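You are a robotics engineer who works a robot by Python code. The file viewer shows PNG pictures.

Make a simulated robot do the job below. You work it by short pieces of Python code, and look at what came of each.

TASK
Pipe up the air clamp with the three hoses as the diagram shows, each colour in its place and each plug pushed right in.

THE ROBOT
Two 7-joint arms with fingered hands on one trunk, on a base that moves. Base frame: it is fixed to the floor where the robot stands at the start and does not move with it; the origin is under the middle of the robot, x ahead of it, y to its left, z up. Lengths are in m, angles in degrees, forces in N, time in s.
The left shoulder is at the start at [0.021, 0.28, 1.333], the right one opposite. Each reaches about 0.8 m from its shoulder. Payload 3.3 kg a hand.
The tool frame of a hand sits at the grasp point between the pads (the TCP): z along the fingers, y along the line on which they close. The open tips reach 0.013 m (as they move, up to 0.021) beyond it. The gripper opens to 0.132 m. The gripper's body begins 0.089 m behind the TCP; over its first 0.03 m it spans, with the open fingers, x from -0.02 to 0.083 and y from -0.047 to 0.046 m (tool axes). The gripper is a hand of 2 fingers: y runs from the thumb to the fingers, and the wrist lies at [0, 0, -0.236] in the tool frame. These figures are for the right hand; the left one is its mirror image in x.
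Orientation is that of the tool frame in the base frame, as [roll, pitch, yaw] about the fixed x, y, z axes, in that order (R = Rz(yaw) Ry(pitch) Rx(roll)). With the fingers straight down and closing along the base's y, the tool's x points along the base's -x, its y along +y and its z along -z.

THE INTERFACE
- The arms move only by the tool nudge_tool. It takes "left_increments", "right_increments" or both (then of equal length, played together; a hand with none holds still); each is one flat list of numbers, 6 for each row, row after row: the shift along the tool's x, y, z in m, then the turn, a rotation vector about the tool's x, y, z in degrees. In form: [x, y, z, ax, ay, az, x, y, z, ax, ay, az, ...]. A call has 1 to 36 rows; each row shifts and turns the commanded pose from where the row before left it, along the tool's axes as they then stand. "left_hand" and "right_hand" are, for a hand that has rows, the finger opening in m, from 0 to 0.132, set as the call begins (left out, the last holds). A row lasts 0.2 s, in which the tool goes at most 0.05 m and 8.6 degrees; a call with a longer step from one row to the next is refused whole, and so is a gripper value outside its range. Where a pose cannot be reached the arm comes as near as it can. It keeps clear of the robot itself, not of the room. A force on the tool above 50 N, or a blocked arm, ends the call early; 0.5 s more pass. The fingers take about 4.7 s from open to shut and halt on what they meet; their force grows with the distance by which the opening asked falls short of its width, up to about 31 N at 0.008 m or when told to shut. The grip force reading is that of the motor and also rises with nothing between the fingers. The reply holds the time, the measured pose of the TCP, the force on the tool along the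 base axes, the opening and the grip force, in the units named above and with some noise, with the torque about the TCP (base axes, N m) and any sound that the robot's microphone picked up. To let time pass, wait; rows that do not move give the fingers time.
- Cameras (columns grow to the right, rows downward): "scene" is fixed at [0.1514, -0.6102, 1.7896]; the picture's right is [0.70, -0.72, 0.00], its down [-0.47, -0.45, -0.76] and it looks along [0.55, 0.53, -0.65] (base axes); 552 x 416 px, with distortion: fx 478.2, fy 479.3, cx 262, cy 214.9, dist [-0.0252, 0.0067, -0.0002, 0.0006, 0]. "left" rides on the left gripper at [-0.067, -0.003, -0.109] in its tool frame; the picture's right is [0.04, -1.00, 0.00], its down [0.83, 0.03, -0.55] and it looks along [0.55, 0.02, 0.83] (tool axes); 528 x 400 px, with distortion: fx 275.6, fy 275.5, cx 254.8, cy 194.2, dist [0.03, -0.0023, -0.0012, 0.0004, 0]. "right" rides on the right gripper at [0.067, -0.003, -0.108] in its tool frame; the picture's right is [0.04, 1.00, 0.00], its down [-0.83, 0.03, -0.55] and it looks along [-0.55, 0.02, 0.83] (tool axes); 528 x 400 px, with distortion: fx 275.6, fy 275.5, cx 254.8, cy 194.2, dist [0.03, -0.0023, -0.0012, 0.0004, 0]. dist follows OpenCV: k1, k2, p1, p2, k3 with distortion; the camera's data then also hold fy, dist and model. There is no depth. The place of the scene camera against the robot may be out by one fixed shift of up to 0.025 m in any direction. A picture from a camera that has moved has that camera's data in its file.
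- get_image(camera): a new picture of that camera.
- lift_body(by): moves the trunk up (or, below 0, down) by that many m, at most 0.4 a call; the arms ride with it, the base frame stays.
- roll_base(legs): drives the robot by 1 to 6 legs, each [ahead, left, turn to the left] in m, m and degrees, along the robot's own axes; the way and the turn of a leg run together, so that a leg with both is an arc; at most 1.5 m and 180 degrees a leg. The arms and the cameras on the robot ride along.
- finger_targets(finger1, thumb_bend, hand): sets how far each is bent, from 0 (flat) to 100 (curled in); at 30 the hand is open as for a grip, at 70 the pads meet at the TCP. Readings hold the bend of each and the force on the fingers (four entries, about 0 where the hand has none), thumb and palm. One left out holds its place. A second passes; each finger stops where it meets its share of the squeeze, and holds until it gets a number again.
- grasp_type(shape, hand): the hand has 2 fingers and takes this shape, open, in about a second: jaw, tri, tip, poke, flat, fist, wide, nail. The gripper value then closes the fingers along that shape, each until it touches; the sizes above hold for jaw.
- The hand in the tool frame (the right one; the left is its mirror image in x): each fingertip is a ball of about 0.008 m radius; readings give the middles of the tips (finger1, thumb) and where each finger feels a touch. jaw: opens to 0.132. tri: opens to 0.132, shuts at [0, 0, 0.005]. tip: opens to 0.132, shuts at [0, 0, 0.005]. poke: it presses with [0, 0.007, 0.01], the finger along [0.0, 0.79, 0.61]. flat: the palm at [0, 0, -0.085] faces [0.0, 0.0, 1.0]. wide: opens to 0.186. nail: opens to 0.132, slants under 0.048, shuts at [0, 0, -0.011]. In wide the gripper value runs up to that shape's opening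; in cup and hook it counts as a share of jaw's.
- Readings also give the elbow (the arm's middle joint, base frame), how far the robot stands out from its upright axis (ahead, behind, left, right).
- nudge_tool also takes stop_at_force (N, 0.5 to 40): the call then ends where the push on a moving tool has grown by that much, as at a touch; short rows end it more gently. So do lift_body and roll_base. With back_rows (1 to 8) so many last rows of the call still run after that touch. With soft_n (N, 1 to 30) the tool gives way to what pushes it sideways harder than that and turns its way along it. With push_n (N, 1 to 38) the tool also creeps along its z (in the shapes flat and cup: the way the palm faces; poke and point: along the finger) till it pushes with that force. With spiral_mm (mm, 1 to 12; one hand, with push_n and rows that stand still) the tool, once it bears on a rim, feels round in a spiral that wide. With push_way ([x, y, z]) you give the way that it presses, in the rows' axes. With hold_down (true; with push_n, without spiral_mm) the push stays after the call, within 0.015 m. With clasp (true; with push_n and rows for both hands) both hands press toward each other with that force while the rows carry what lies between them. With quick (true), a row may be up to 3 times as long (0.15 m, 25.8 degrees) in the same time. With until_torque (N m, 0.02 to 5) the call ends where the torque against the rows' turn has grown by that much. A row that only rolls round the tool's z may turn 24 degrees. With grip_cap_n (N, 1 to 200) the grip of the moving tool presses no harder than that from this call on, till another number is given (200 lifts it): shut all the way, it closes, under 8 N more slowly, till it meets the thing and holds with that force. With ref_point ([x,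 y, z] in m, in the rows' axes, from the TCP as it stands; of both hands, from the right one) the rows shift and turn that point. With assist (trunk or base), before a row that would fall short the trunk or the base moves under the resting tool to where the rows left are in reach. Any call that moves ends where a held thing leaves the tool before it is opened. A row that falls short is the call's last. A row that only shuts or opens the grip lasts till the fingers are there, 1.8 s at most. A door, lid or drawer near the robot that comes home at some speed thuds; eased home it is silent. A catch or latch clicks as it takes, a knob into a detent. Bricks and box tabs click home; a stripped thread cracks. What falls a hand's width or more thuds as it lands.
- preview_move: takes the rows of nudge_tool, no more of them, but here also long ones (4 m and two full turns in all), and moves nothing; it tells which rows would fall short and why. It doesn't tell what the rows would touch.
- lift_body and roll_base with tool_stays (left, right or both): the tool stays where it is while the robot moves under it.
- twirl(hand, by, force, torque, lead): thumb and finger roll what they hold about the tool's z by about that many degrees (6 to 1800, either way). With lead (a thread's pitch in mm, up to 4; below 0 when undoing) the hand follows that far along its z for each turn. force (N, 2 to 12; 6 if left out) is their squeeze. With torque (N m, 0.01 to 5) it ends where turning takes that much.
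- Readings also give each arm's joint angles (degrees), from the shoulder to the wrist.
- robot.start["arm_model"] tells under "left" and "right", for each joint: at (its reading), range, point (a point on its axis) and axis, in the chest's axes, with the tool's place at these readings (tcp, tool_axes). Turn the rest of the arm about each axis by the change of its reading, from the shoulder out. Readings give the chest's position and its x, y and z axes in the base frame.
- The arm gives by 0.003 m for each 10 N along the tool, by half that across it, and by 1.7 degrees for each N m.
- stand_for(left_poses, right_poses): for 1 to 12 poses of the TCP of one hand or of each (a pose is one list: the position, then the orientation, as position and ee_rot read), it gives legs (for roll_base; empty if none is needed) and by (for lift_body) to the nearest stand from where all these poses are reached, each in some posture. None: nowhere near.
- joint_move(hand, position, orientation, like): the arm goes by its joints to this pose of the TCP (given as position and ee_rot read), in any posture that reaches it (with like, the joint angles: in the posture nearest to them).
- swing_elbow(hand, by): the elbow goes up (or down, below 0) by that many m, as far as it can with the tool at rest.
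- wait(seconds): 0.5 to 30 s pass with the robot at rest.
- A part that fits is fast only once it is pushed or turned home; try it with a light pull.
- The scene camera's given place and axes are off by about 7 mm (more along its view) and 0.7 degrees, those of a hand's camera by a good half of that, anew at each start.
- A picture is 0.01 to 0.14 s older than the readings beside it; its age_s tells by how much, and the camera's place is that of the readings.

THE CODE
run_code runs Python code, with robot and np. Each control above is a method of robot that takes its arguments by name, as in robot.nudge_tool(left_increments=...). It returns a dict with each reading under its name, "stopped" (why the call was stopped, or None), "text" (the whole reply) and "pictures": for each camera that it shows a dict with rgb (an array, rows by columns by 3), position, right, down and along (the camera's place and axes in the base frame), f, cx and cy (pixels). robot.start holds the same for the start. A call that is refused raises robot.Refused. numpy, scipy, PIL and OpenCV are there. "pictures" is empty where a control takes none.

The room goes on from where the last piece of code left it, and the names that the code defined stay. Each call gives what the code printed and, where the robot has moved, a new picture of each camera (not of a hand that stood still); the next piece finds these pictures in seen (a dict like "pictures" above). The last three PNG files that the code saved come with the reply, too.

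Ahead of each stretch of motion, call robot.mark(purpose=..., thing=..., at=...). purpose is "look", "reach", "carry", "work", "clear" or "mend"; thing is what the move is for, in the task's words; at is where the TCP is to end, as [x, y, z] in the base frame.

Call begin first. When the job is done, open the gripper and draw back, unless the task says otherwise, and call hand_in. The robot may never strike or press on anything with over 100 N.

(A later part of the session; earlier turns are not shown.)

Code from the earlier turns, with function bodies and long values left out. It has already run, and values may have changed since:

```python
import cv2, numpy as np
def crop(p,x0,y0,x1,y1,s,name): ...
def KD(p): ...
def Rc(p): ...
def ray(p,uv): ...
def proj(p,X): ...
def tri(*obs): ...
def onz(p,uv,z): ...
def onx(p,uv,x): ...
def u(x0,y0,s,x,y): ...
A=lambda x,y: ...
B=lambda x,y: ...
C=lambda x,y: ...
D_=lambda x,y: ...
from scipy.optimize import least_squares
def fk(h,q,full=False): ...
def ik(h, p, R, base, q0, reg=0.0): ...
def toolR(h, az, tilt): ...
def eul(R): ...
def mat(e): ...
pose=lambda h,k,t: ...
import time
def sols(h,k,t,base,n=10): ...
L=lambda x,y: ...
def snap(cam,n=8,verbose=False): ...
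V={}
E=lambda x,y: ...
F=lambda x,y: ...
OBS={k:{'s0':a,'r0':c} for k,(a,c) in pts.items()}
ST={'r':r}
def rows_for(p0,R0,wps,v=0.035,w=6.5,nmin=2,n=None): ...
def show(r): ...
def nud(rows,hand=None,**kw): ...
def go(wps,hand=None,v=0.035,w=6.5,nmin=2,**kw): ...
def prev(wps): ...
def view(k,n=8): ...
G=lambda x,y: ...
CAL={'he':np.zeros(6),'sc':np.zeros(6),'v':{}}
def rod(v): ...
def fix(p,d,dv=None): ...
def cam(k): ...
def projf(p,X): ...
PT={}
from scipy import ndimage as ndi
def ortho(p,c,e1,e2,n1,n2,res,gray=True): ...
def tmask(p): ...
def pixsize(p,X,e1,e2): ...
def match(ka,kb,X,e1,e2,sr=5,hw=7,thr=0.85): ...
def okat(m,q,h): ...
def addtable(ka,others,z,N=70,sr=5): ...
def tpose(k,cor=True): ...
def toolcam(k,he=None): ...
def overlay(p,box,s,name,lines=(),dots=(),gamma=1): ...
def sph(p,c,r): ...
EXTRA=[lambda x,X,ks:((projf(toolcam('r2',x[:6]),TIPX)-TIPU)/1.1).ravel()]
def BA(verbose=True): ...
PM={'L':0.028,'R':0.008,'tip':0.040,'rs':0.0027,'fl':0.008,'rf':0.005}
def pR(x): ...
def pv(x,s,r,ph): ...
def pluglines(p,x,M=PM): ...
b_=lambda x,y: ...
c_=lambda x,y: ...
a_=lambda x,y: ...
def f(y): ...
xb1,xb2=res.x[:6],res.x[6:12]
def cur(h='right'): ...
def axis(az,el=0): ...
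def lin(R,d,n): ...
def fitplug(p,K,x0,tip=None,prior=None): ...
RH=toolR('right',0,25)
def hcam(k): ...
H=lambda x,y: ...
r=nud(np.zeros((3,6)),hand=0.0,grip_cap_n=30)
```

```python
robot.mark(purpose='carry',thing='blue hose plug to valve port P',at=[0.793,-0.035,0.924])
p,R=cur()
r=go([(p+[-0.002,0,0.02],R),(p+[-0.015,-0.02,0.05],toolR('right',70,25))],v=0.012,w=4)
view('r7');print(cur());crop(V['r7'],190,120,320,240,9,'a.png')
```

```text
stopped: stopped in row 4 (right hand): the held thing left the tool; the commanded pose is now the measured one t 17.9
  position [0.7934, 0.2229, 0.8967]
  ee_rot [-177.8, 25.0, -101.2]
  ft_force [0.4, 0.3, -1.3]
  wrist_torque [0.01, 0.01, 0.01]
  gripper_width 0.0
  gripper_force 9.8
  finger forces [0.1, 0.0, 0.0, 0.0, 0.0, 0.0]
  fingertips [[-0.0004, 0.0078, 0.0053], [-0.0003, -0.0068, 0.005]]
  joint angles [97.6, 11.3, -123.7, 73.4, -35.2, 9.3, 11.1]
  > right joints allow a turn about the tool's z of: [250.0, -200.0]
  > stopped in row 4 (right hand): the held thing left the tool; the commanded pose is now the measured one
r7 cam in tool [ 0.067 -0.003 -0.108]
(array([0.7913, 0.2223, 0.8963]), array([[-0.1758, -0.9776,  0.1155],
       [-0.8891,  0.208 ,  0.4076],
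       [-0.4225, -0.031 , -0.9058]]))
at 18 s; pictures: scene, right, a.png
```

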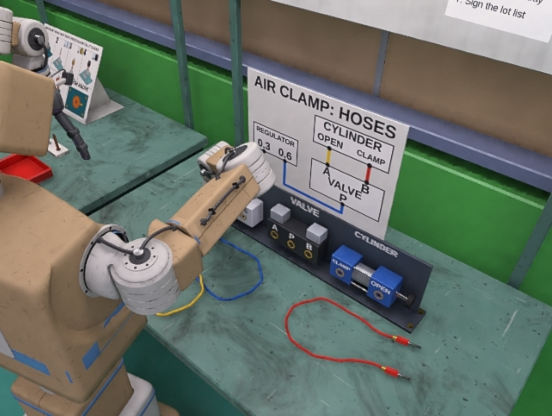

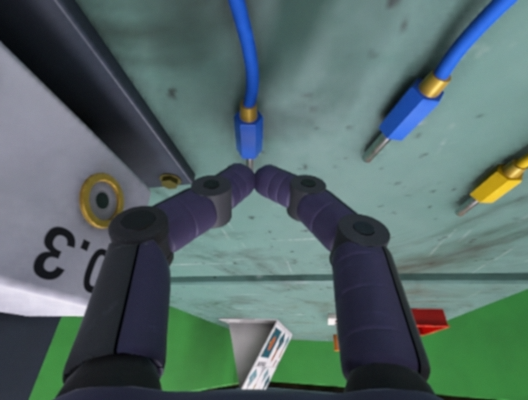

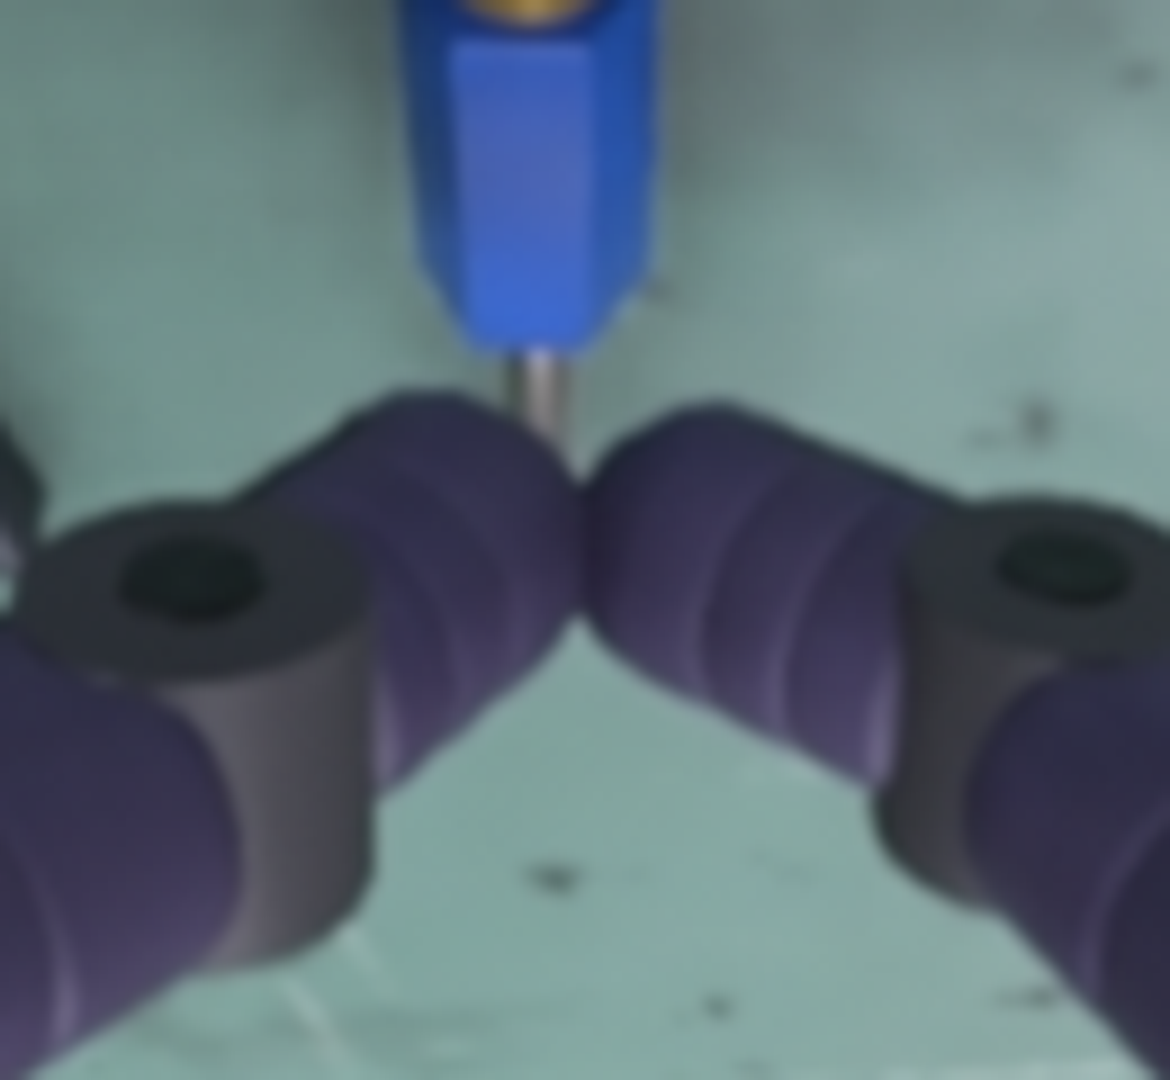

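```python
def plugfaces(x,M):
    fs=[];L2=M['L']/2
    def prism(s0,s1,r0,r1,n,lab,grp=1,off=0):
        ph=np.arange(n+1)*360/n+off;a=pv(x,s0,r0,ph);b=pv(x,s1,r1,ph)
        for i in range(n):fs.append((lab+i//grp,np.array([a[i],a[i+1],b[i+1],b[i]])))
        return a[:-1][::-1],b[:-1]
    ch=M.get('ch',0.0)
    _,e=prism(L2,M['tip'],M['rs'],M['rs'],24,1,3,-x[5]+22.5);fs.append((9,e));n1=len(fs)
    a,b=prism(-L2,L2,M['R'],M['R'],6,10);fs+= [(16,a),(17,b)];n2=len(fs)
    a,b=prism(-L2-M['fl'],-L2,M['rf'],M['rf'],24,18,2,-x[5]+15);fs.append((30,a))
    return fs[:n1],fs[n1:n2],fs[n2:]
def labels(p,x,M,box,ss=8):
    x0,y0,x1,y1=box;im=np.zeros(((y1-y0)*ss,(x1-x0)*ss),np.uint8);parts=plugfaces(x,M)
    if (p['position']-x[:3])@pR(x)[:,0]>0:parts=parts[::-1]
    for part in parts:
        for lab,v in part:
            if np.cross(v[1]-v[0],v[2]-v[1])@(p['position']-v[0])<=0:continue
            q=((projf(p,v)+.5-[x0,y0])*ss-.5)*16;cv2.fillConvexPoly(im,np.round(q).astype(np.int32),int(lab),8,4)
    return im
class PF:
    def __init__(s,p,x,M=PM,excl=None,sig=1.0):
        s.p=p;s.sig=sig;q=np.vstack(pluglines(p,x,M));Hh,W=p['rgb'].shape[:2]
        s.box=b=(max(0,int(q[:,0].min())-7),max(0,int(q[:,1].min())-7),min(W,int(q[:,0].max())+8),min(Hh,int(q[:,1].max())+8))
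        lab=labels(p,x,M,b)[4::8,4::8];m=ndi.binary_dilation(lab>0,iterations=4)
        m&=~ndi.binary_dilation(lab==30,iterations=4)|((lab>=10)&(lab<=15))
        if excl is not None:m&=~excl[b[1]:b[3],b[0]:b[2]]
        s.m=m;s.I=p['rgb'][b[1]:b[3],b[0]:b[2]][m];yy,xx=np.nonzero(m);s.xy=np.c_[xx,yy].astype(float)
        cs=np.array([(i,j) for i in range(0,m.shape[1]+9,9) for j in range(0,m.shape[0]+9,9)]);Bs=np.exp(-((s.xy[:,None]-cs)**2).sum(2)/(2*6.**2));Bs=Bs[:,Bs.max(0)>0.6];s.B=Bs/Bs.sum(1,keepdims=True)
        d=projf(p,np.r_[pv(x,-.01,0,0),pv(x,.01,0,0)]);dd=d[1]-d[0];s.t=(s.xy+b[:2]-d.mean(0))@dd/(dd@dd)
    def res(s,x,M=PM):
        L_=labels(s.p,x,M,s.box);h,w=s.m.shape;cols=[]
        for l in np.unique(L_):
            a=cv2.GaussianBlur(cv2.resize((L_==l).astype(np.float32),(w,h),interpolation=cv2.INTER_AREA),(0,0),s.sig)[s.m]
            if l==0:cols.append(a[:,None]*s.B)
            elif 10<=l<=15:cols.append(np.c_[a,a*s.t,a*s.t**2])
            elif l<9:cols.append(np.c_[a,a*(s.t-1.3)])
            else:cols.append(a[:,None])
        A_=np.hstack(cols);I=s.I-s.I.mean(0);c=np.linalg.solve(A_.T@A_+0.01*np.eye(A_.shape[1]),A_.T@I)
        return ((A_@c-I)/8).ravel()
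def gn(f,x0,st,it=10):
    x=np.array(x0,float);st=np.array(st,float);r=f(x)
    for k in range(it):
        J=np.array([(f(x+e)-f(x-e))/2 for e in np.diag(st)]).T;Hh=J.T@J;d=-np.linalg.solve(Hh+1e-3*np.eye(len(x)),J.T@r)
        c=[(float((rr:=f(x+a*d*st))@rr),a,rr) for a in (0.4,1,1.8)];best=min(c,key=lambda t:t[0])
        if best[0]>=r@r:break
        x=x+best[1]*d*st;r=best[2]
    return x,np.sqrt(np.diag(np.linalg.inv(Hh+1e-6*np.eye(len(x)))))*st,r.std()*8
SX=[.00015]*3+[.4,.4,1.2]
def fingermask(k,grow=0.0012):
    tc=toolcam(k);m=np.zeros(V[k]['rgb'].shape[:2],np.uint8)
    for t in V[k]['tips']:
        for d in np.linspace(0,0.03,8):cv2.fillPoly(m,[np.round(sph(tc,t+d*np.array([0,np.sign(t[1])*.62,-.78]),.008+grow)).astype(np.int32)],1)
    return m>0
t0=time.time()
def fit1(p,x0,excl=None,prior=None,M=PM,v=True):
    x=np.array(x0,float)
    for rep in range(2):
        pf=PF(p,x,M,excl);x,sd,rms=gn(lambda y:np.r_[pf.res(y,M),prior(y) if prior else []],x,SX)
    if v:print('fit',x,'+-',sd,'rms',round(rms,2))
    return x
xs={}
xs['r3a']=fit1(cam('r3'),xb1,fingermask('r3'));xs['r3b']=fit1(cam('r3'),xb2,fingermask('r3'));xs['r4a']=fit1(cam('r4'),xb1,fingermask('r4'));xs['r7b']=fit1(cam('r7'),xb2,fingermask('r7'))
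print(time.time()-t0)
overlay(cam('r4'),(190,120,320,240),9,'a.png',pluglines(cam('r4'),xs['r4a']))
overlay(cam('r7'),(345,60,475,180),9,'b.png',pluglines(cam('r7'),xs['r7b']))
```

```text
fit [ 0.8019  0.2323  0.8542 79.169   2.9659  1.6703] +- [0.     0.0001 0.0001 0.0454 0.0829 0.1869] rms 5.32
fit [ 0.7144  0.221   0.8595 72.3575 -4.0963  2.6697] +- [0.     0.0001 0.0001 0.0594 0.069  0.1076] rms 6.72
fit [ 0.8024  0.2306  0.8556 79.267   1.4874  1.983 ] +- [0.     0.0001 0.     0.0476 0.0605 0.139 ] rms 5.51
fit [ 0.7117  0.227   0.8525 68.5949 -0.2197  3.6775] +- [0.     0.0001 0.0001 0.0547 0.0593 0.1016] rms 6.96
10.861058712005615
at 18 s; pictures: a.png, b.png
```

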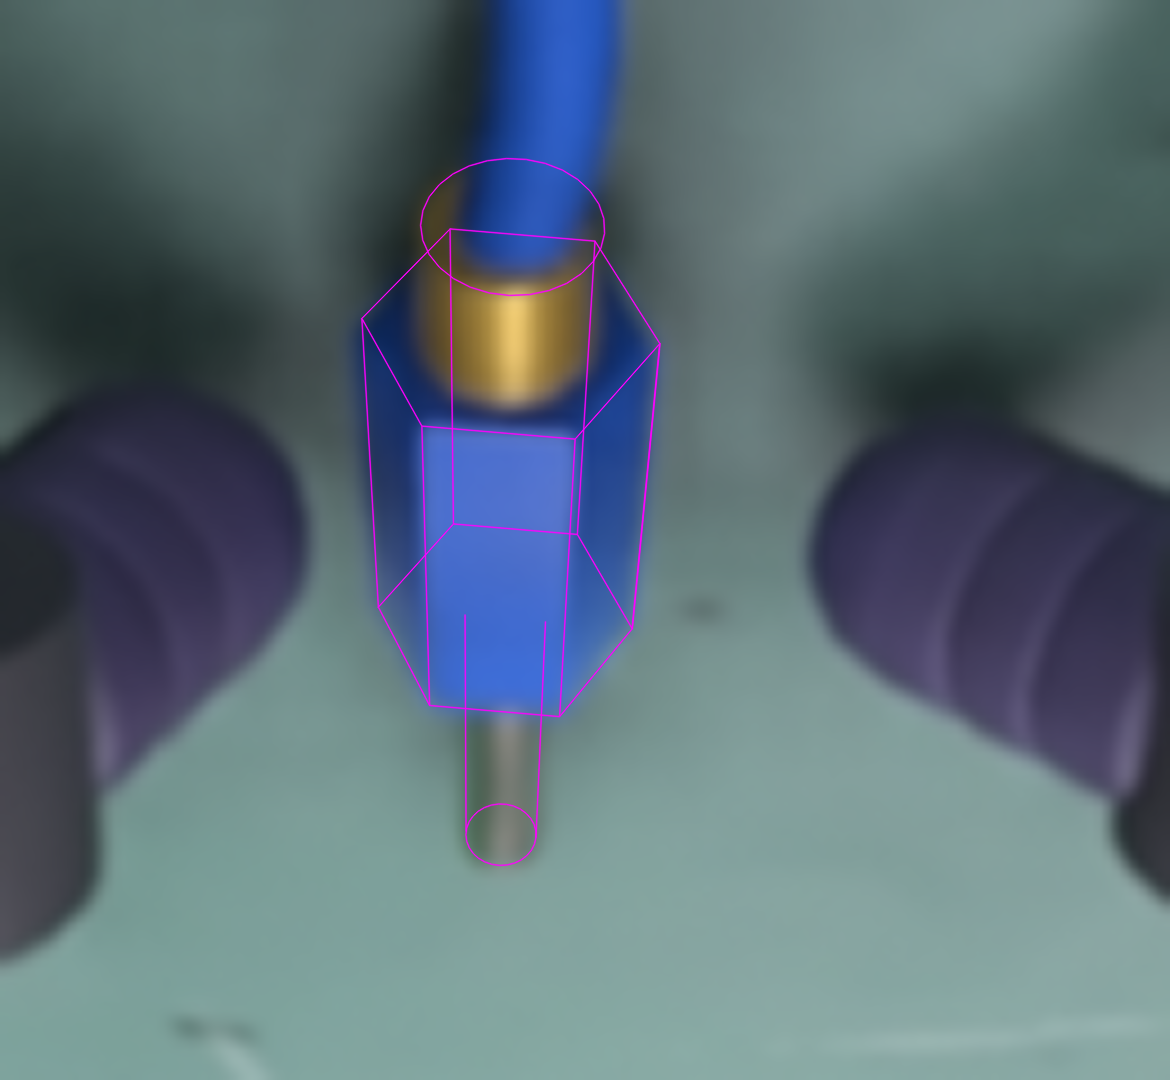

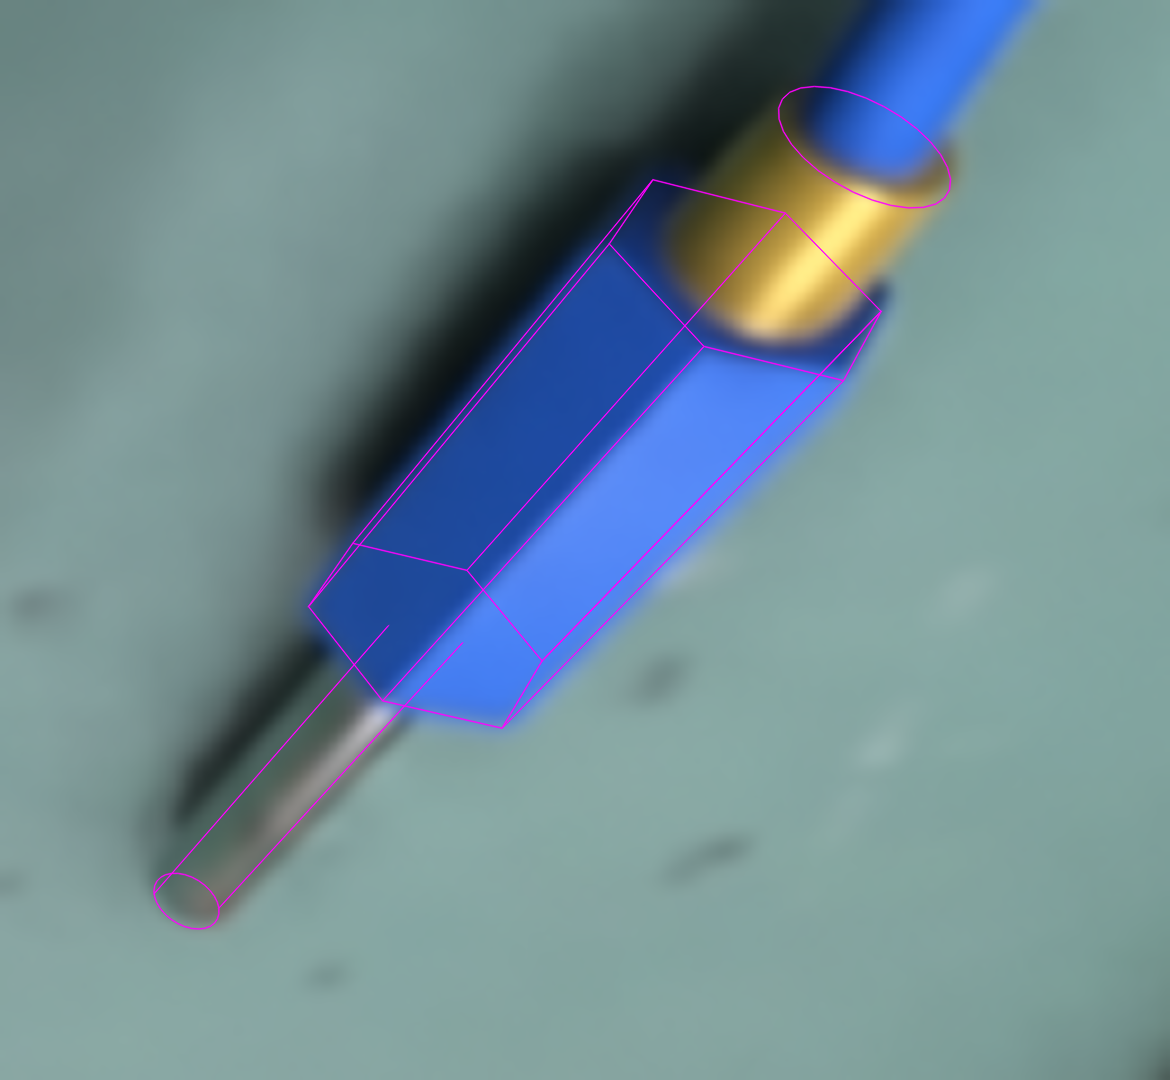

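```python
import re
VS=[.0008]*3+[.0012]*3
def BA(verbose=True):
    ks=[k for k in OBS if len(OBS[k])>1];vs=sorted({v for k in ks for v in OBS[k]});hv=[v for v in vs if v[0]=='r']
    X0=np.array([PT[k] if k in PT else tri(*[(cam(v),q) for v,q in OBS[k].items()])[0] for k in ks])
    idx={v:np.array([i for i,k in enumerate(ks) if v in OBS[k]]) for v in vs};uv={v:np.array([OBS[ks[i]][v] for i in idx[v]]) for v in vs}
    tb=np.array([i for i,k in enumerate(ks) if k.startswith('t_')],int)
    sig=np.r_[[.003]*3,[.006]*3,[.012]*3,[.01]*3,np.concatenate([([.003,.003,.001,.002,.002,.004] if v=='r0' else VS) for v in hv])];nc=len(sig)
    x0=np.r_[CAL['he'],CAL['sc'],np.concatenate([CAL['v'].get(v,np.zeros(6)) for v in hv]),CAL.get('z',.86),X0.ravel()]
    def f(x):
        X=x[nc+1:].reshape(-1,3);o=[x[:nc]/sig,(X[tb,2]-x[nc])/0.0002]
        for v in vs:
            p=fix(V[v],x[6:12]) if v[0]=='s' else fix(V[v],x[:6],x[12+6*hv.index(v):18+6*hv.index(v)])
            e=((projf(p,X[idx[v]])-uv[v])/0.3).ravel();o.append(e/(1+(e/2.5)**2)**.25)
        return np.concatenate(o+[g(x,x[nc],ks) for g in EXTRA])
    x=x0.copy()
    own=np.concatenate([-np.ones(nc,int),tb]+[np.repeat(idx[v],2) for v in vs]);m=np.where(own>=0)[0]
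    for it in range(10):
        r0=f(x);J=np.zeros((len(r0),len(x)))
        for j in range(nc+1):
            d=np.zeros(len(x));d[j]=1e-6;J[:,j]=(f(x+d)-r0)/1e-6
        for a in range(3):
            d=np.zeros(len(x));d[nc+1+a::3]=1e-6;g=(f(x+d)-r0)/1e-6;J[m,nc+1+3*own[m]+a]=g[m]
        H=J.T@J+1e-3*np.eye(len(x));dx=np.linalg.solve(H,J.T@r0);x-=dx
        if np.abs(dx).max()<3e-5:break
    sd=np.sqrt(np.diag(np.linalg.inv(H)))
    CAL['he']=x[:6];CAL['sc']=x[6:12];CAL['v']={v:x[12+6*i:18+6*i] for i,v in enumerate(hv)};CAL['z']=x[nc]
    X=x[nc+1:].reshape(-1,3)
    for k,q in zip(ks,X):PT[k]=q
    print('he',x[:6],'+-',sd[:6]);print('table z',round(x[nc],4),round(sd[nc],4))
    print({v:(len(idx[v]),round(float(np.sqrt(((projf(cam(v),X[idx[v]])-uv[v])**2).mean())),2)) for v in vs})
    for i,k in enumerate(ks):
        if (verbose is True and k[1:2]!='_') or (isinstance(verbose,list) and k in verbose):print(k,X[i],sd[nc+1+3*i:nc+4+3*i])
addtable('r7',['r4','r3','r2'],CAL['z'],sr=5);addtable('r4',['r7','r3','r2'],CAL['z'],sr=5)
BA(['0.3']);print(CAL['v'])
for gam in (1,2.2):
  for sg in (0.8,1,1.2,1.5):
    p=dict(cam('r3'));p['rgb']=(p['rgb']/255)**gam*255;pf=PF(p,xs['r3a'],PM,fingermask('r3'),sg);print(gam,sg,pf.res(xs['r3a']).std()*8)
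```

```text
r7 table features 27
r4 table features 24
he [ 0.0007 -0.0001 -0.005  -0.0014  0.0048  0.0037] +- [0.0004 0.0003 0.0006 0.0011 0.0018 0.0018]
table z 0.8496 0.0007
{'r0': (55, 0.15), 'r1': (73, 0.12), 'r2': (62, 0.14), 'r3': (55, 0.07), 'r4': (43, 0.1), 'r7': (43, 0.05), 's0': (87, 0.16)}
0.3 [0.8532 0.2041 0.912 ] [0.0008 0.0009 0.0008]
{'r0': array([ 0.0032, -0.    , -0.0009,  0.0005,  0.0003,  0.0014]), 'r1': array([ 0.0003,  0.0004,  0.0012,  0.0001, -0.0007,  0.0003]), 'r2': array([-0.0009,  0.0003, -0.0002, -0.0003,  0.0004,  0.0001]), 'r3': array([ 0.0008, -0.0003, -0.0009, -0.0011,  0.0003, -0.0013]), 'r4': array([-0.0007, -0.0007,  0.0001,  0.0002,  0.0008,  0.0002]), 'r7': array([ 0.0003,  0.0003,  0.0004,  0.0008, -0.0009,  0.0009])}
1 0.8 8.677771019314365
1 1 7.9943725248033815
1 1.2 7.500332838291862
1 1.5 7.124950295204091
2.2 0.8 8.74834875528632
2.2 1 8.07188467196039
2.2 1.2 7.6212456815135425
2.2 1.5 7.336273105226735
at 18 s; pictures: none, as the robot has not moved
```

```python
SG=[1.0,1.7]
def _res(s,x,M=PM,sg=None):
    sg=SG if sg is None else sg
    L_=labels(s.p,x,M,s.box);h,w=s.m.shape;ls=np.nonzero(np.bincount(L_.ravel()))[0]
    cov=[cv2.resize((L_==l).astype(np.float32),(w,h),interpolation=cv2.INTER_AREA) for l in ls]
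    Y=s.I@[.299,.587,.114];out=[]
    for sig,I in ((sg[0],Y[:,None]),(sg[1],np.c_[(s.I[:,2]-Y)*.564,(s.I[:,0]-Y)*.713])):
        cols=[]
        for l,c in zip(ls,cov):
            a=cv2.GaussianBlur(c,(13,13),sig)[s.m]
            if l==0:cols.append(a[:,None]*s.B)
            elif 10<=l<=15:cols.append(np.c_[a,a*s.t,a*s.t**2])
            elif l<9:cols.append(np.c_[a,a*(s.t-1.3)])
            else:cols.append(a[:,None])
        A_=np.hstack(cols);I=I-I.mean(0);c=np.linalg.solve(A_.T@A_+0.01*np.eye(A_.shape[1]),A_.T@I);out.append(((A_@c-I)/4).ravel())
    return np.concatenate(out)
PF.res=_res
keys=['L','R','tip','rs','fl','rf']
y=np.r_[xb1,xb2,[PM[k] for k in keys],SG];y[2]-=.001;y[8]-=.001
t0=time.time()
for rep in range(2):
    M=dict(zip(keys,y[12:18]))
    pfs=[(PF(cam(k),y[6*i:6*i+6],M,fingermask(k)),i) for k,i in [('r2',0),('r3',0),('r4',0),('r2',1),('r3',1),('r4',1),('r7',1)]]
    f=lambda y:np.concatenate([pf.res(y[6*i:6*i+6],dict(zip(keys,y[12:18])),y[18:]) for pf,i in pfs])
    y,sd,rms=gn(f,y,SX+SX+[.0003,.0001,.0003,.0001,.0003,.0001,.05,.05],5);print(y,rms/2,time.time()-t0)
```

```text
[ 0.8012  0.2289  0.8569 79.5302  0.3121  2.4009  0.7148  0.2217  0.8587
 71.8512 -4.7694  4.6332  0.0278  0.007   0.042   0.0024  0.008   0.0046
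  1.3559  1.6249] 3.4026114794261906 27.69398283958435
[ 0.8012  0.2291  0.8568 79.5321 -0.8079  1.7881  0.7149  0.2216  0.8587
 72.7694 -6.078   4.5897  0.0285  0.0068  0.0431  0.0025  0.0082  0.0045
  1.3207  1.6975] 3.357876962244572 42.13938879966736
at 18 s; pictures: none, as the robot has not moved
```

```python
PM.update(L=0.028,R=0.00695,tip=0.0425,rs=0.0025,fl=0.008,rf=0.0045);SG[:]=[1.3,1.7];xb2=y[6:12].copy()
xb1=fit1(cam('r7'),np.r_[0.7975,0.2295,0.8568,81,0,0],fingermask('r7'),prior=lambda x:[(x[2]-0.8568)/0.00002,x[4]/.05,x[5]/.1])
overlay(cam('r7'),(200,60,475,200),5,'a.png',pluglines(cam('r7'),xb2)+pluglines(cam('r7'),xb1))
T={'b1':([.798,.229,.86],80),'b2':([.715,.222,.86],72),'y1':([.641,.299,.86],85),'y2':([.551,.313,.86],86),'r1':([.843,-.392,.86],-70),'r2':([.757,-.418,.86],-71),
'0.6':([.842,.14,.915],3),'A':([.846,.025,.915],3),'P':([.85,-.032,.915],3),'B':([.852,-.089,.915],3),'CLAMP':([.858,-.186,.915],3),'OPEN':([.863,-.296,.915],3)}
for base in [(0.2727,0.12,20,1.243),(0.2727,0.12,20,1.19),(0.30,0.135,20,1.243),(0.305,0.135,20,1.2)]:
    print(base)
    for k in T:
        q,e=ik('right',T[k][0],toolR('right',T[k][1],0),base,np.array([90,40,-105,90,-60,15,50.]),reg=0.03);print(' ',k,np.round(q),round(e,3))
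prev([([0.755,0.225,0.895],toolR('right',80,0)),([0.785,0.232,0.864],toolR('right',80,0))])
```

```text
fit [ 0.7968  0.229   0.8568 80.1846  0.0334  0.2231] +- [0.     0.     0.     0.0667 0.0467 0.0949] rms 4.75
(0.2727, 0.12, 20, 1.243)
  b1 [  86.  -20. -144.   24.  -52.   42.    3.] 0.221
  b2 [  90.  -15. -124.   45.  -64.   24.   13.] 0.002
  y1 [ 82. -20. -99.  44. -75.  -1.  -0.] 0.202
  y2 [ 76. -20. -91.  61. -81. -13.  13.] 0.26
  r1 [  81.   48. -144.   17.  -52.   52.   82.] 0.032
  r2 [  83.   76. -106.   55.  -71.   11.   71.] 0.001
  0.6 [  94.  -10. -144.   27.  -59.   48.   67.] 0.078
  A [  98.   15. -126.   52.  -67.   27.   57.] 0.001
  P [ 100.   25. -125.   59.  -67.   23.   53.] 0.0
  B [ 101.   33. -124.   63.  -68.   21.   47.] 0.0
  CLAMP [ 101.   44. -125.   58.  -70.   21.   33.] 0.0
  OPEN [  97.   46. -132.   36.  -71.   32.   11.] 0.001
(0.2727, 0.12, 20, 1.19)
  b1 [  93.  -20. -144.   27.  -55.   47.    2.] 0.173
  b2 [  99.  -13. -124.   54.  -65.   28.   19.] 0.002
  y1 [  92.  -20. -104.   50.  -76.   10.    7.] 0.173
  y2 [ 88. -20. -94.  67. -80.  -1.  21.] 0.246
  r1 [  91.   49. -144.   21.  -65.   48.   73.] 0.039
  r2 [ 102.   78. -115.   58.  -80.    9.   70.] 0.001
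  0.6 [ 101.   -9. -144.   31.  -63.   52.   66.] 0.074
  A [ 107.   14. -131.   56.  -68.   34.   59.] 0.001
  P [ 109.   24. -130.   63.  -69.   30.   55.] 0.001
  B [ 110.   32. -130.   66.  -70.   27.   49.] 0.001
  CLAMP [ 111.   43. -132.   61.  -73.   26.   34.] 0.001
  OPEN [ 107.   46. -140.   39.  -75.   36.   10.] 0.001
(0.3, 0.135, 20, 1.243)
  b1 [  87.  -20. -144.   27.  -55.   43.    3.] 0.052
  b2 [  91.   -8. -118.   62.  -65.   14.   21.] 0.001
  y1 [ 80. -20. -96.  49. -80.  -5.   4.] 0.096
  y2 [ 77. -20. -94.  68. -81. -12.  21.] 0.21
  r1 [  85.   55. -134.   27.  -60.   40.   74.] 0.002
  r2 [ 76.  83. -96.  61. -71.   8.  70.] 0.001
  0.6 [  97.   -2. -131.   43.  -64.   35.   68.] 0.002
  A [ 101.   23. -123.   69.  -66.   20.   64.] 0.0
  P [ 102.   32. -123.   74.  -67.   17.   59.] 0.0
  B [ 103.   41. -123.   76.  -68.   15.   52.] 0.0
  CLAMP [ 103.   52. -123.   71.  -71.   15.   36.] 0.0
  OPEN [ 101.   57. -125.   51.  -73.   20.   13.] 0.001
(0.305, 0.135, 20, 1.2)
  b1 [  96.  -19. -144.   37.  -53.   46.    9.] 0.004
  b2 [  99.   -7. -119.   70.  -64.   19.   27.] 0.001
  y1 [ 89. -20. -99.  55. -80.   4.  11.] 0.072
  y2 [ 86. -20. -94.  75. -81.  -3.  28.] 0.211
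  r1 [  95.   59. -130.   32.  -71.   32.   67.] 0.001
  r2 [ 88.  86. -98.  64. -81.   4.  69.] 0.001
  0.6 [ 104.   -1. -131.   50.  -65.   37.   71.] 0.001
  A [ 109.   23. -126.   74.  -67.   24.   67.] 0.0
  P [ 110.   32. -127.   79.  -68.   22.   62.] 0.0
  B [ 112.   41. -128.   80.  -70.   20.   55.] 0.0
  CLAMP [ 113.   52. -129.   75.  -73.   19.   38.] 0.0
  OPEN [ 112.   58. -132.   56.  -77.   22.   14.] 0.001
right hand would fall short: row 7 (row 7: the arm would meet the robot's body; short by 0.007 m and 0.0 degrees; the last pose is in reach with the trunk moved by -0.05 m; with assist the robot looks for a place from which the rows are in reach)
right fingertips at the last pose, as now bent (base frame): [[0.779, 0.234, 0.859], [0.794, 0.231, 0.859]]
at 18 s; pictures: scene, a.png
```

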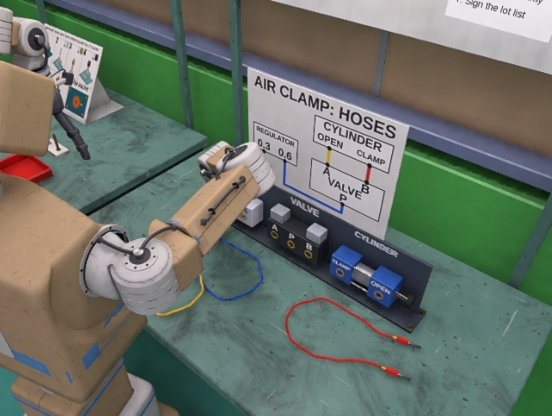

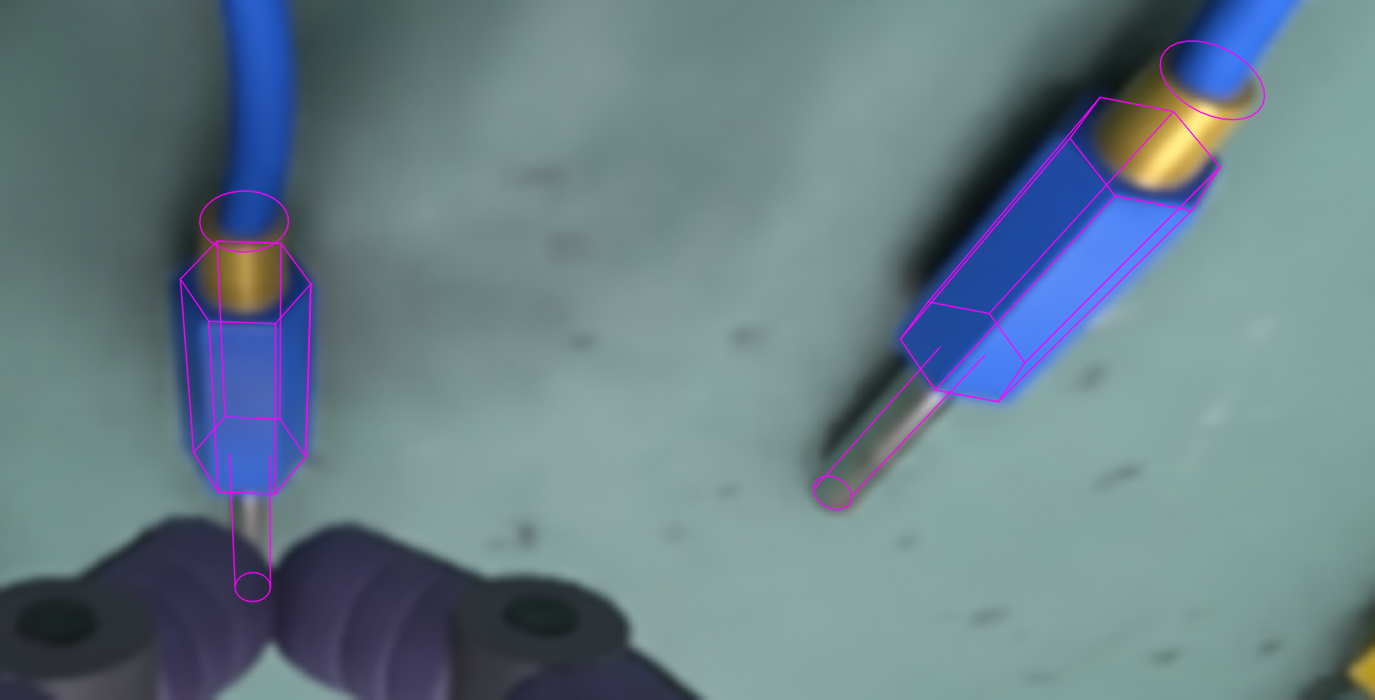

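```python
print(robot.stand_for(right_poses=[pose('right',k,0) for k in T])['text'])
for base in [(0.30,0.15,35,1.2),(0.31,0.16,30,1.2),(0.30,0.12,40,1.2),(0.31,0.13,35,1.2)]:
    print(base)
    for k in T:
        q,e=ik('right',T[k][0],toolR('right',T[k][1],0),base,np.array([95,40,-115,70,-65,15,50.]),reg=0.03);print(' ',k,np.round(q),round(e,3))
print('legs',[onz(cam('r0'),q,0) for q in [(154,88),(371,85),(396,85)]],[onz(cam('s0'),q,0) for q in [(122,392),(102,374)]])
print('edge',[onz(cam('r0'),q,0.85) for q in [(33,149),(120,148),(260,147),(440,145)]])
```

```text
legs: [[0.0, -0.075, 0.0], [0.0, 0.0, 30.0]]
by: 0.0
(0.3, 0.15, 35, 1.2)
  b1 [ 100.   17. -121.   77.  -65.   16.   16.] 0.0
  b2 [ 103.   17. -120.   99.  -63.    8.   44.] 0.0
  y1 [ 102.   -1. -117.   90.  -62.   12.   41.] 0.0
  y2 [ 102.  -12. -114.   95.  -63.   10.   56.] 0.001
  r1 [ 64.  89. -80.  36. -80.  12.  53.] 0.003
  r2 [ 25. 114. -86.  79. -35.  30.  89.] 0.0
  0.6 [ 111.   32. -126.   86.  -68.   19.   84.] 0.0
  A [ 117.   54. -128.   99.  -72.   13.   75.] 0.0
  P [ 120.   63. -129.  101.  -77.   11.   66.] 0.0
  B [ 125.   73. -132.   99.  -81.    9.   56.] 0.001
  CLAMP [ 133.   78. -144.   83.  -81.   10.   34.] 0.229
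  OPEN [ 123.   78. -144.   47.  -81.   21.   -0.] 0.335
(0.31, 0.16, 30, 1.2)
  b1 [ 100.   11. -121.   72.  -64.   18.   13.] 0.0
  b2 [ 103.   12. -119.   96.  -62.   10.   41.] 0.0
  y1 [ 102.   -6. -116.   87.  -63.   13.   39.] 0.001
  y2 [ 102.  -16. -112.   93.  -64.   10.   53.] 0.001
  r1 [  93.   81. -114.   34.  -78.   18.   55.] 0.001
  r2 [ 15. 110. -70.  78. -39.  30.  87.] 0.0
  0.6 [ 110.   26. -125.   83.  -67.   21.   82.] 0.0
  A [ 115.   47. -127.   96.  -70.   15.   74.] 0.0
  P [ 117.   56. -128.   98.  -74.   13.   65.] 0.0
  B [ 120.   65. -129.   97.  -78.   11.   55.] 0.001
  CLAMP [ 133.   75. -141.   88.  -81.   10.   36.] 0.001
  OPEN [ 128.   77. -144.   59.  -81.   16.    6.] 0.147
(0.3, 0.12, 40, 1.2)
  b1 [ 101.   20. -121.   78.  -65.   15.   19.] 0.0
  b2 [ 103.   19. -120.   99.  -63.    8.   47.] 0.0
  y1 [ 102.    0. -118.   88.  -63.   13.   43.] 0.0
  y2 [ 102.  -11. -114.   91.  -63.   11.   57.] 0.001
  r1 [ 16. 109. -72.  71. -40.  33.  92.] 0.0
  r2 [ 31. 120. -97.  88. -28.  27.  94.] 0.0
  0.6 [ 112.   36. -126.   90.  -68.   18.   89.] 0.0
  A [ 118.   58. -128.  104.  -74.   11.   80.] 0.0
  P [ 122.   68. -129.  106.  -79.    9.   71.] 0.001
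  B [ 138.   76. -144.  106.  -81.    8.   62.] 0.002
  CLAMP [ 131.   80. -144.   83.  -81.   10.   37.] 0.461
  OPEN [  5. 118. -50.  89. -46.  29.  33.] 0.0
(0.31, 0.13, 35, 1.2)
  b1 [ 100.   13. -121.   74.  -64.   17.   17.] 0.0
  b2 [ 103.   13. -119.   96.  -63.   10.   45.] 0.0
  y1 [ 101.   -5. -117.   85.  -63.   14.   41.] 0.001
  y2 [ 101.  -16. -113.   89.  -64.   12.   54.] 0.001
  r1 [ -1. 107. -52.  70. -44.  32.  91.] 0.0
  r2 [ 27. 116. -86.  87. -35.  26.  91.] 0.0
  0.6 [ 111.   29. -125.   86.  -67.   20.   87.] 0.0
  A [ 116.   51. -127.  101.  -71.   13.   79.] 0.0
  P [ 119.   61. -128.  103.  -75.   11.   71.] 0.0
  B [ 123.   71. -129.  103.  -81.    8.   61.] 0.001
  CLAMP [ 134.   78. -144.   90.  -81.    9.   40.] 0.215
  OPEN [ 125.   79. -144.   55.  -81.   18.    6.] 0.414
legs [array([ 0.5452, -0.6127,  0.    ]), array([0.4863, 0.5005, 0.    ]), array([0.4824, 0.628 , 0.    ])] [array([ 0.4829,  0.4923, -0.    ]), array([ 0.4705,  0.6213, -0.    ])]
edge [array([ 0.5036, -0.6539,  0.85  ]), array([ 0.491 , -0.4415,  0.85  ]), array([ 0.4736, -0.0909,  0.85  ]), array([0.4528, 0.3585, 0.85  ])]
at 18 s; pictures: scene
```

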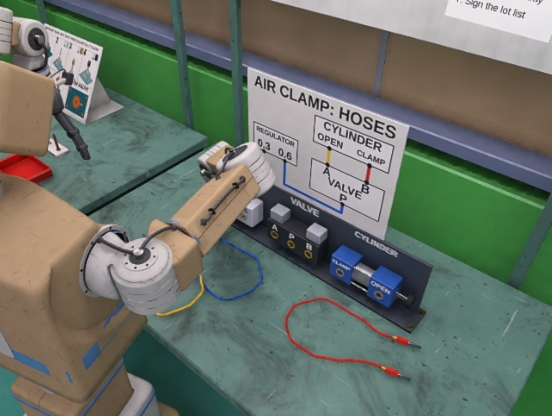

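```python
for base in [(0.30,0.15,32,1.243),(0.29,0.16,32,1.243),(0.29,0.16,32,1.28)]:
    print(base)
    for k in T:
        q,e=ik('right',T[k][0],toolR('right',T[k][1],0),base,np.array([80,50,-95,70,-65,15,50.]),reg=0.03);print(' ',k,np.round(q),round(e,3))
```

```text
(0.3, 0.15, 32, 1.243)
  b1 [  92.   11. -119.   65.  -65.   14.    8.] 0.0
  b2 [  95.   13. -118.   90.  -63.    5.   37.] 0.0
  y1 [  93.   -5. -117.   81.  -64.    8.   34.] 0.001
  y2 [  93.  -15. -114.   86.  -65.    5.   47.] 0.001
  r1 [  74.   81. -106.   35.  -68.   24.   61.] 0.001
  r2 [ 15. 105. -77.  75. -32.  28.  91.] 0.0
  0.6 [ 103.   27. -122.   78.  -66.   16.   80.] 0.0
  A [ 106.   49. -123.   93.  -69.    9.   72.] 0.0
  P [ 107.   58. -123.   95.  -71.    7.   64.] 0.0
  B [ 108.   68. -122.   94.  -75.    6.   54.] 0.0
  CLAMP [ 105.   80. -115.   85.  -81.    4.   34.] 0.001
  OPEN [ 112.   85. -123.   63.  -81.    7.    8.] 0.002
(0.29, 0.16, 32, 1.243)
  b1 [  92.   12. -119.   64.  -65.   14.    6.] 0.0
  b2 [  95.   15. -118.   90.  -63.    5.   35.] 0.0
  y1 [  94.   -3. -117.   82.  -64.    7.   33.] 0.001
  y2 [  93.  -13. -115.   89.  -65.    4.   47.] 0.001
  r1 [  77.   74. -125.   26.  -61.   39.   65.] 0.002
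  r2 [ 12. 103. -73.  69. -34.  31.  88.] 0.0
  0.6 [ 102.   29. -123.   77.  -66.   17.   77.] 0.0
  A [ 105.   50. -123.   90.  -69.   10.   69.] 0.0
  P [ 107.   59. -123.   91.  -72.    8.   60.] 0.0
  B [ 108.   68. -122.   90.  -75.    7.   51.] 0.0
  CLAMP [ 105.   79. -116.   80.  -80.    5.   30.] 0.001
  OPEN [ 103.   82. -116.   55.  -81.    8.    3.] 0.001
(0.29, 0.16, 32, 1.28)
  b1 [  85.   11. -116.   57.  -65.   10.    1.] 0.0
  b2 [  88.   15. -116.   85.  -63.    0.   31.] 0.0
  y1 [  86.   -3. -116.   76.  -64.    2.   28.] 0.001
  y2 [  85.  -13. -114.   83.  -66.   -1.   42.] 0.001
  r1 [  65.   72. -123.   25.  -49.   44.   75.] 0.002
  r2 [  7.  97. -72.  64. -30.  30.  89.] 0.0
  0.6 [  96.   28. -120.   73.  -66.   13.   75.] 0.0
  A [  97.   50. -118.   87.  -68.    6.   66.] 0.0
  P [  97.   59. -117.   88.  -69.    4.   58.] 0.0
  B [  96.   67. -115.   88.  -71.    3.   49.] 0.0
  CLAMP [  92.   78. -108.   78.  -74.    4.   29.] 0.001
  OPEN [  86.   81. -105.   54.  -74.   10.    4.] 0.001
at 18 s; pictures: none, as the robot has not moved
```

```python
robot.mark(purpose='mend',thing='blue hose plug',at=[0.752,0.236,0.897])
r=robot.roll_base(legs=[[0.0386,0.0175,12]],tool_stays='right');ST['r']=r;show(r);print(r['robot x, y, heading'])
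if r['stopped'] is None:
    r=go([([0.752,0.236,0.897],toolR('right',80,0))],hand=0.05,grip_cap_n=200)
    r=robot.grasp_type(shape='nail',hand='right');ST['r']=r;show(r)
```

```text
stopped: None t 20.5
  position [0.7936, 0.2222, 0.8966]
  ee_rot [-178.0, 25.4, -101.0]
  ft_force [0.5, 0.6, -0.2]
  wrist_torque [-0.01, -0.01, 0.02]
  gripper_width 0.0001
  gripper_force 3.2
  finger forces [0.0, 0.0, 0.1, 0.0, 0.0, 0.0]
  fingertips [[-0.0008, 0.0067, 0.0053], [0.0006, -0.0077, 0.004]]
  joint angles [103.0, 37.0, -126.8, 105.3, -35.7, -8.2, 17.7]
[0.2955, 0.1531, 31.8]
stopped: None t 22.0
  position [0.7522, 0.2366, 0.8954]
  ee_rot [-179.8, -0.1, -100.2]
  ft_force [-0.6, 0.5, 0.8]
  wrist_torque [0.01, 0.01, 0.0]
  gripper_width 0.05
  gripper_force 0.0
  finger forces [0.0, 0.1, 0.0, 0.0, 0.1, 0.1]
  fingertips [[0.0, 0.0324, 0.0063], [0.0004, -0.0342, 0.0038]]
  joint angles [103.2, 11.2, -122.7, 84.3, -61.1, 14.6, 25.3]
  > right joints allow a turn about the tool's z of: [160.0, -210.0]
stopped: None t 22.9
  position [0.7525, 0.2367, 0.8953]
  ee_rot [-179.7, -0.1, -100.2]
  ft_force [0.1, -0.2, -0.2]
  wrist_torque [-0.01, 0.0, 0.02]
  gripper_width 0.1315
  gripper_force 0.0
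  finger forces [0.0, 0.0, 0.0, 0.0, 0.0, 0.0]
  fingertips [[-0.0002, 0.0731, 0.0048], [0.0002, -0.0752, 0.0051]]
  joint angles [103.2, 11.2, -122.7, 84.2, -61.1, 14.6, 25.3]
at 23 s; pictures: scene, right, left
```

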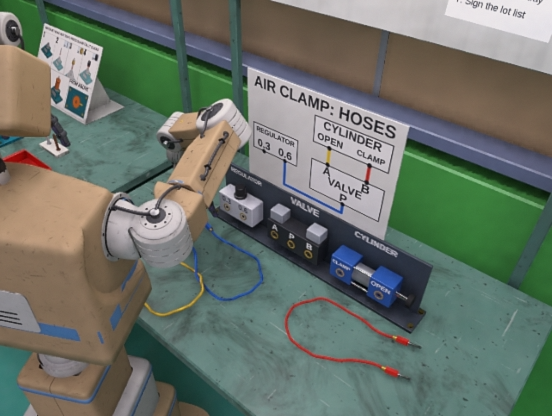

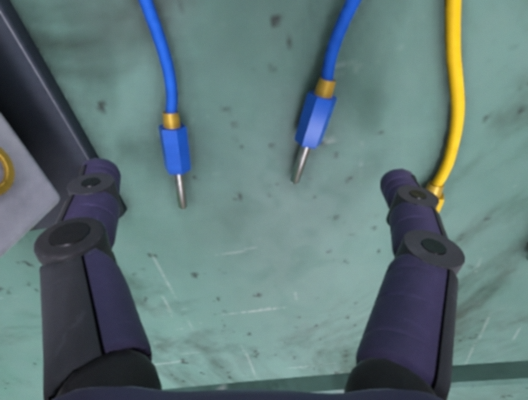

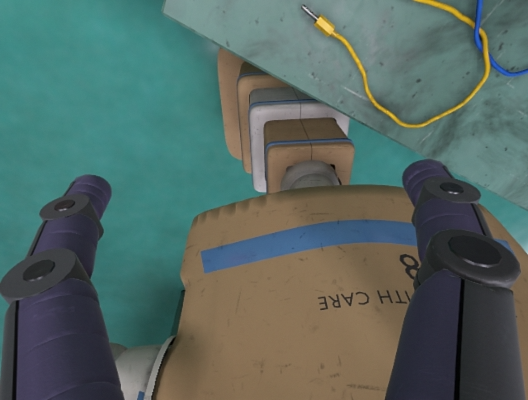

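```python
view('r8');overlay(cam('r8'),(130,60,380,230),5,'b.png',pluglines(cam('r8'),xb2)+pluglines(cam('r8'),xb1))
p,R=cur()
r=nud(rows_for(p,R,[([0.770,0.231,0.882],toolR('right',80,0))],n=14),hand=0.026)
view('r9');crop(V['r9'],0,0,528,400,2.5,'a.png')
```

```text
r8 cam in tool [ 0.067 -0.003 -0.108]
stopped: None t 28.0
  position [0.7725, 0.2309, 0.8814]
  ee_rot [179.8, 0.1, -100.2]
  ft_force [0.1, 0.0, -0.7]
  wrist_torque [0.0, 0.02, 0.01]
  gripper_width 0.0268
  gripper_force 0.1
  finger forces [0.0, 0.0, 0.0, 0.0, 0.0, 0.0]
  fingertips [[0.0004, 0.0213, -0.011], [0.0001, -0.0219, -0.0122]]
  joint angles [101.2, 12.1, -124.6, 79.7, -59.2, 15.4, 20.8]
  > right joints allow a turn about the tool's z of: [160.0, -200.0]
r9 cam in tool [ 0.067 -0.003 -0.108]
at 28 s; pictures: scene, right, b.png, a.png
```

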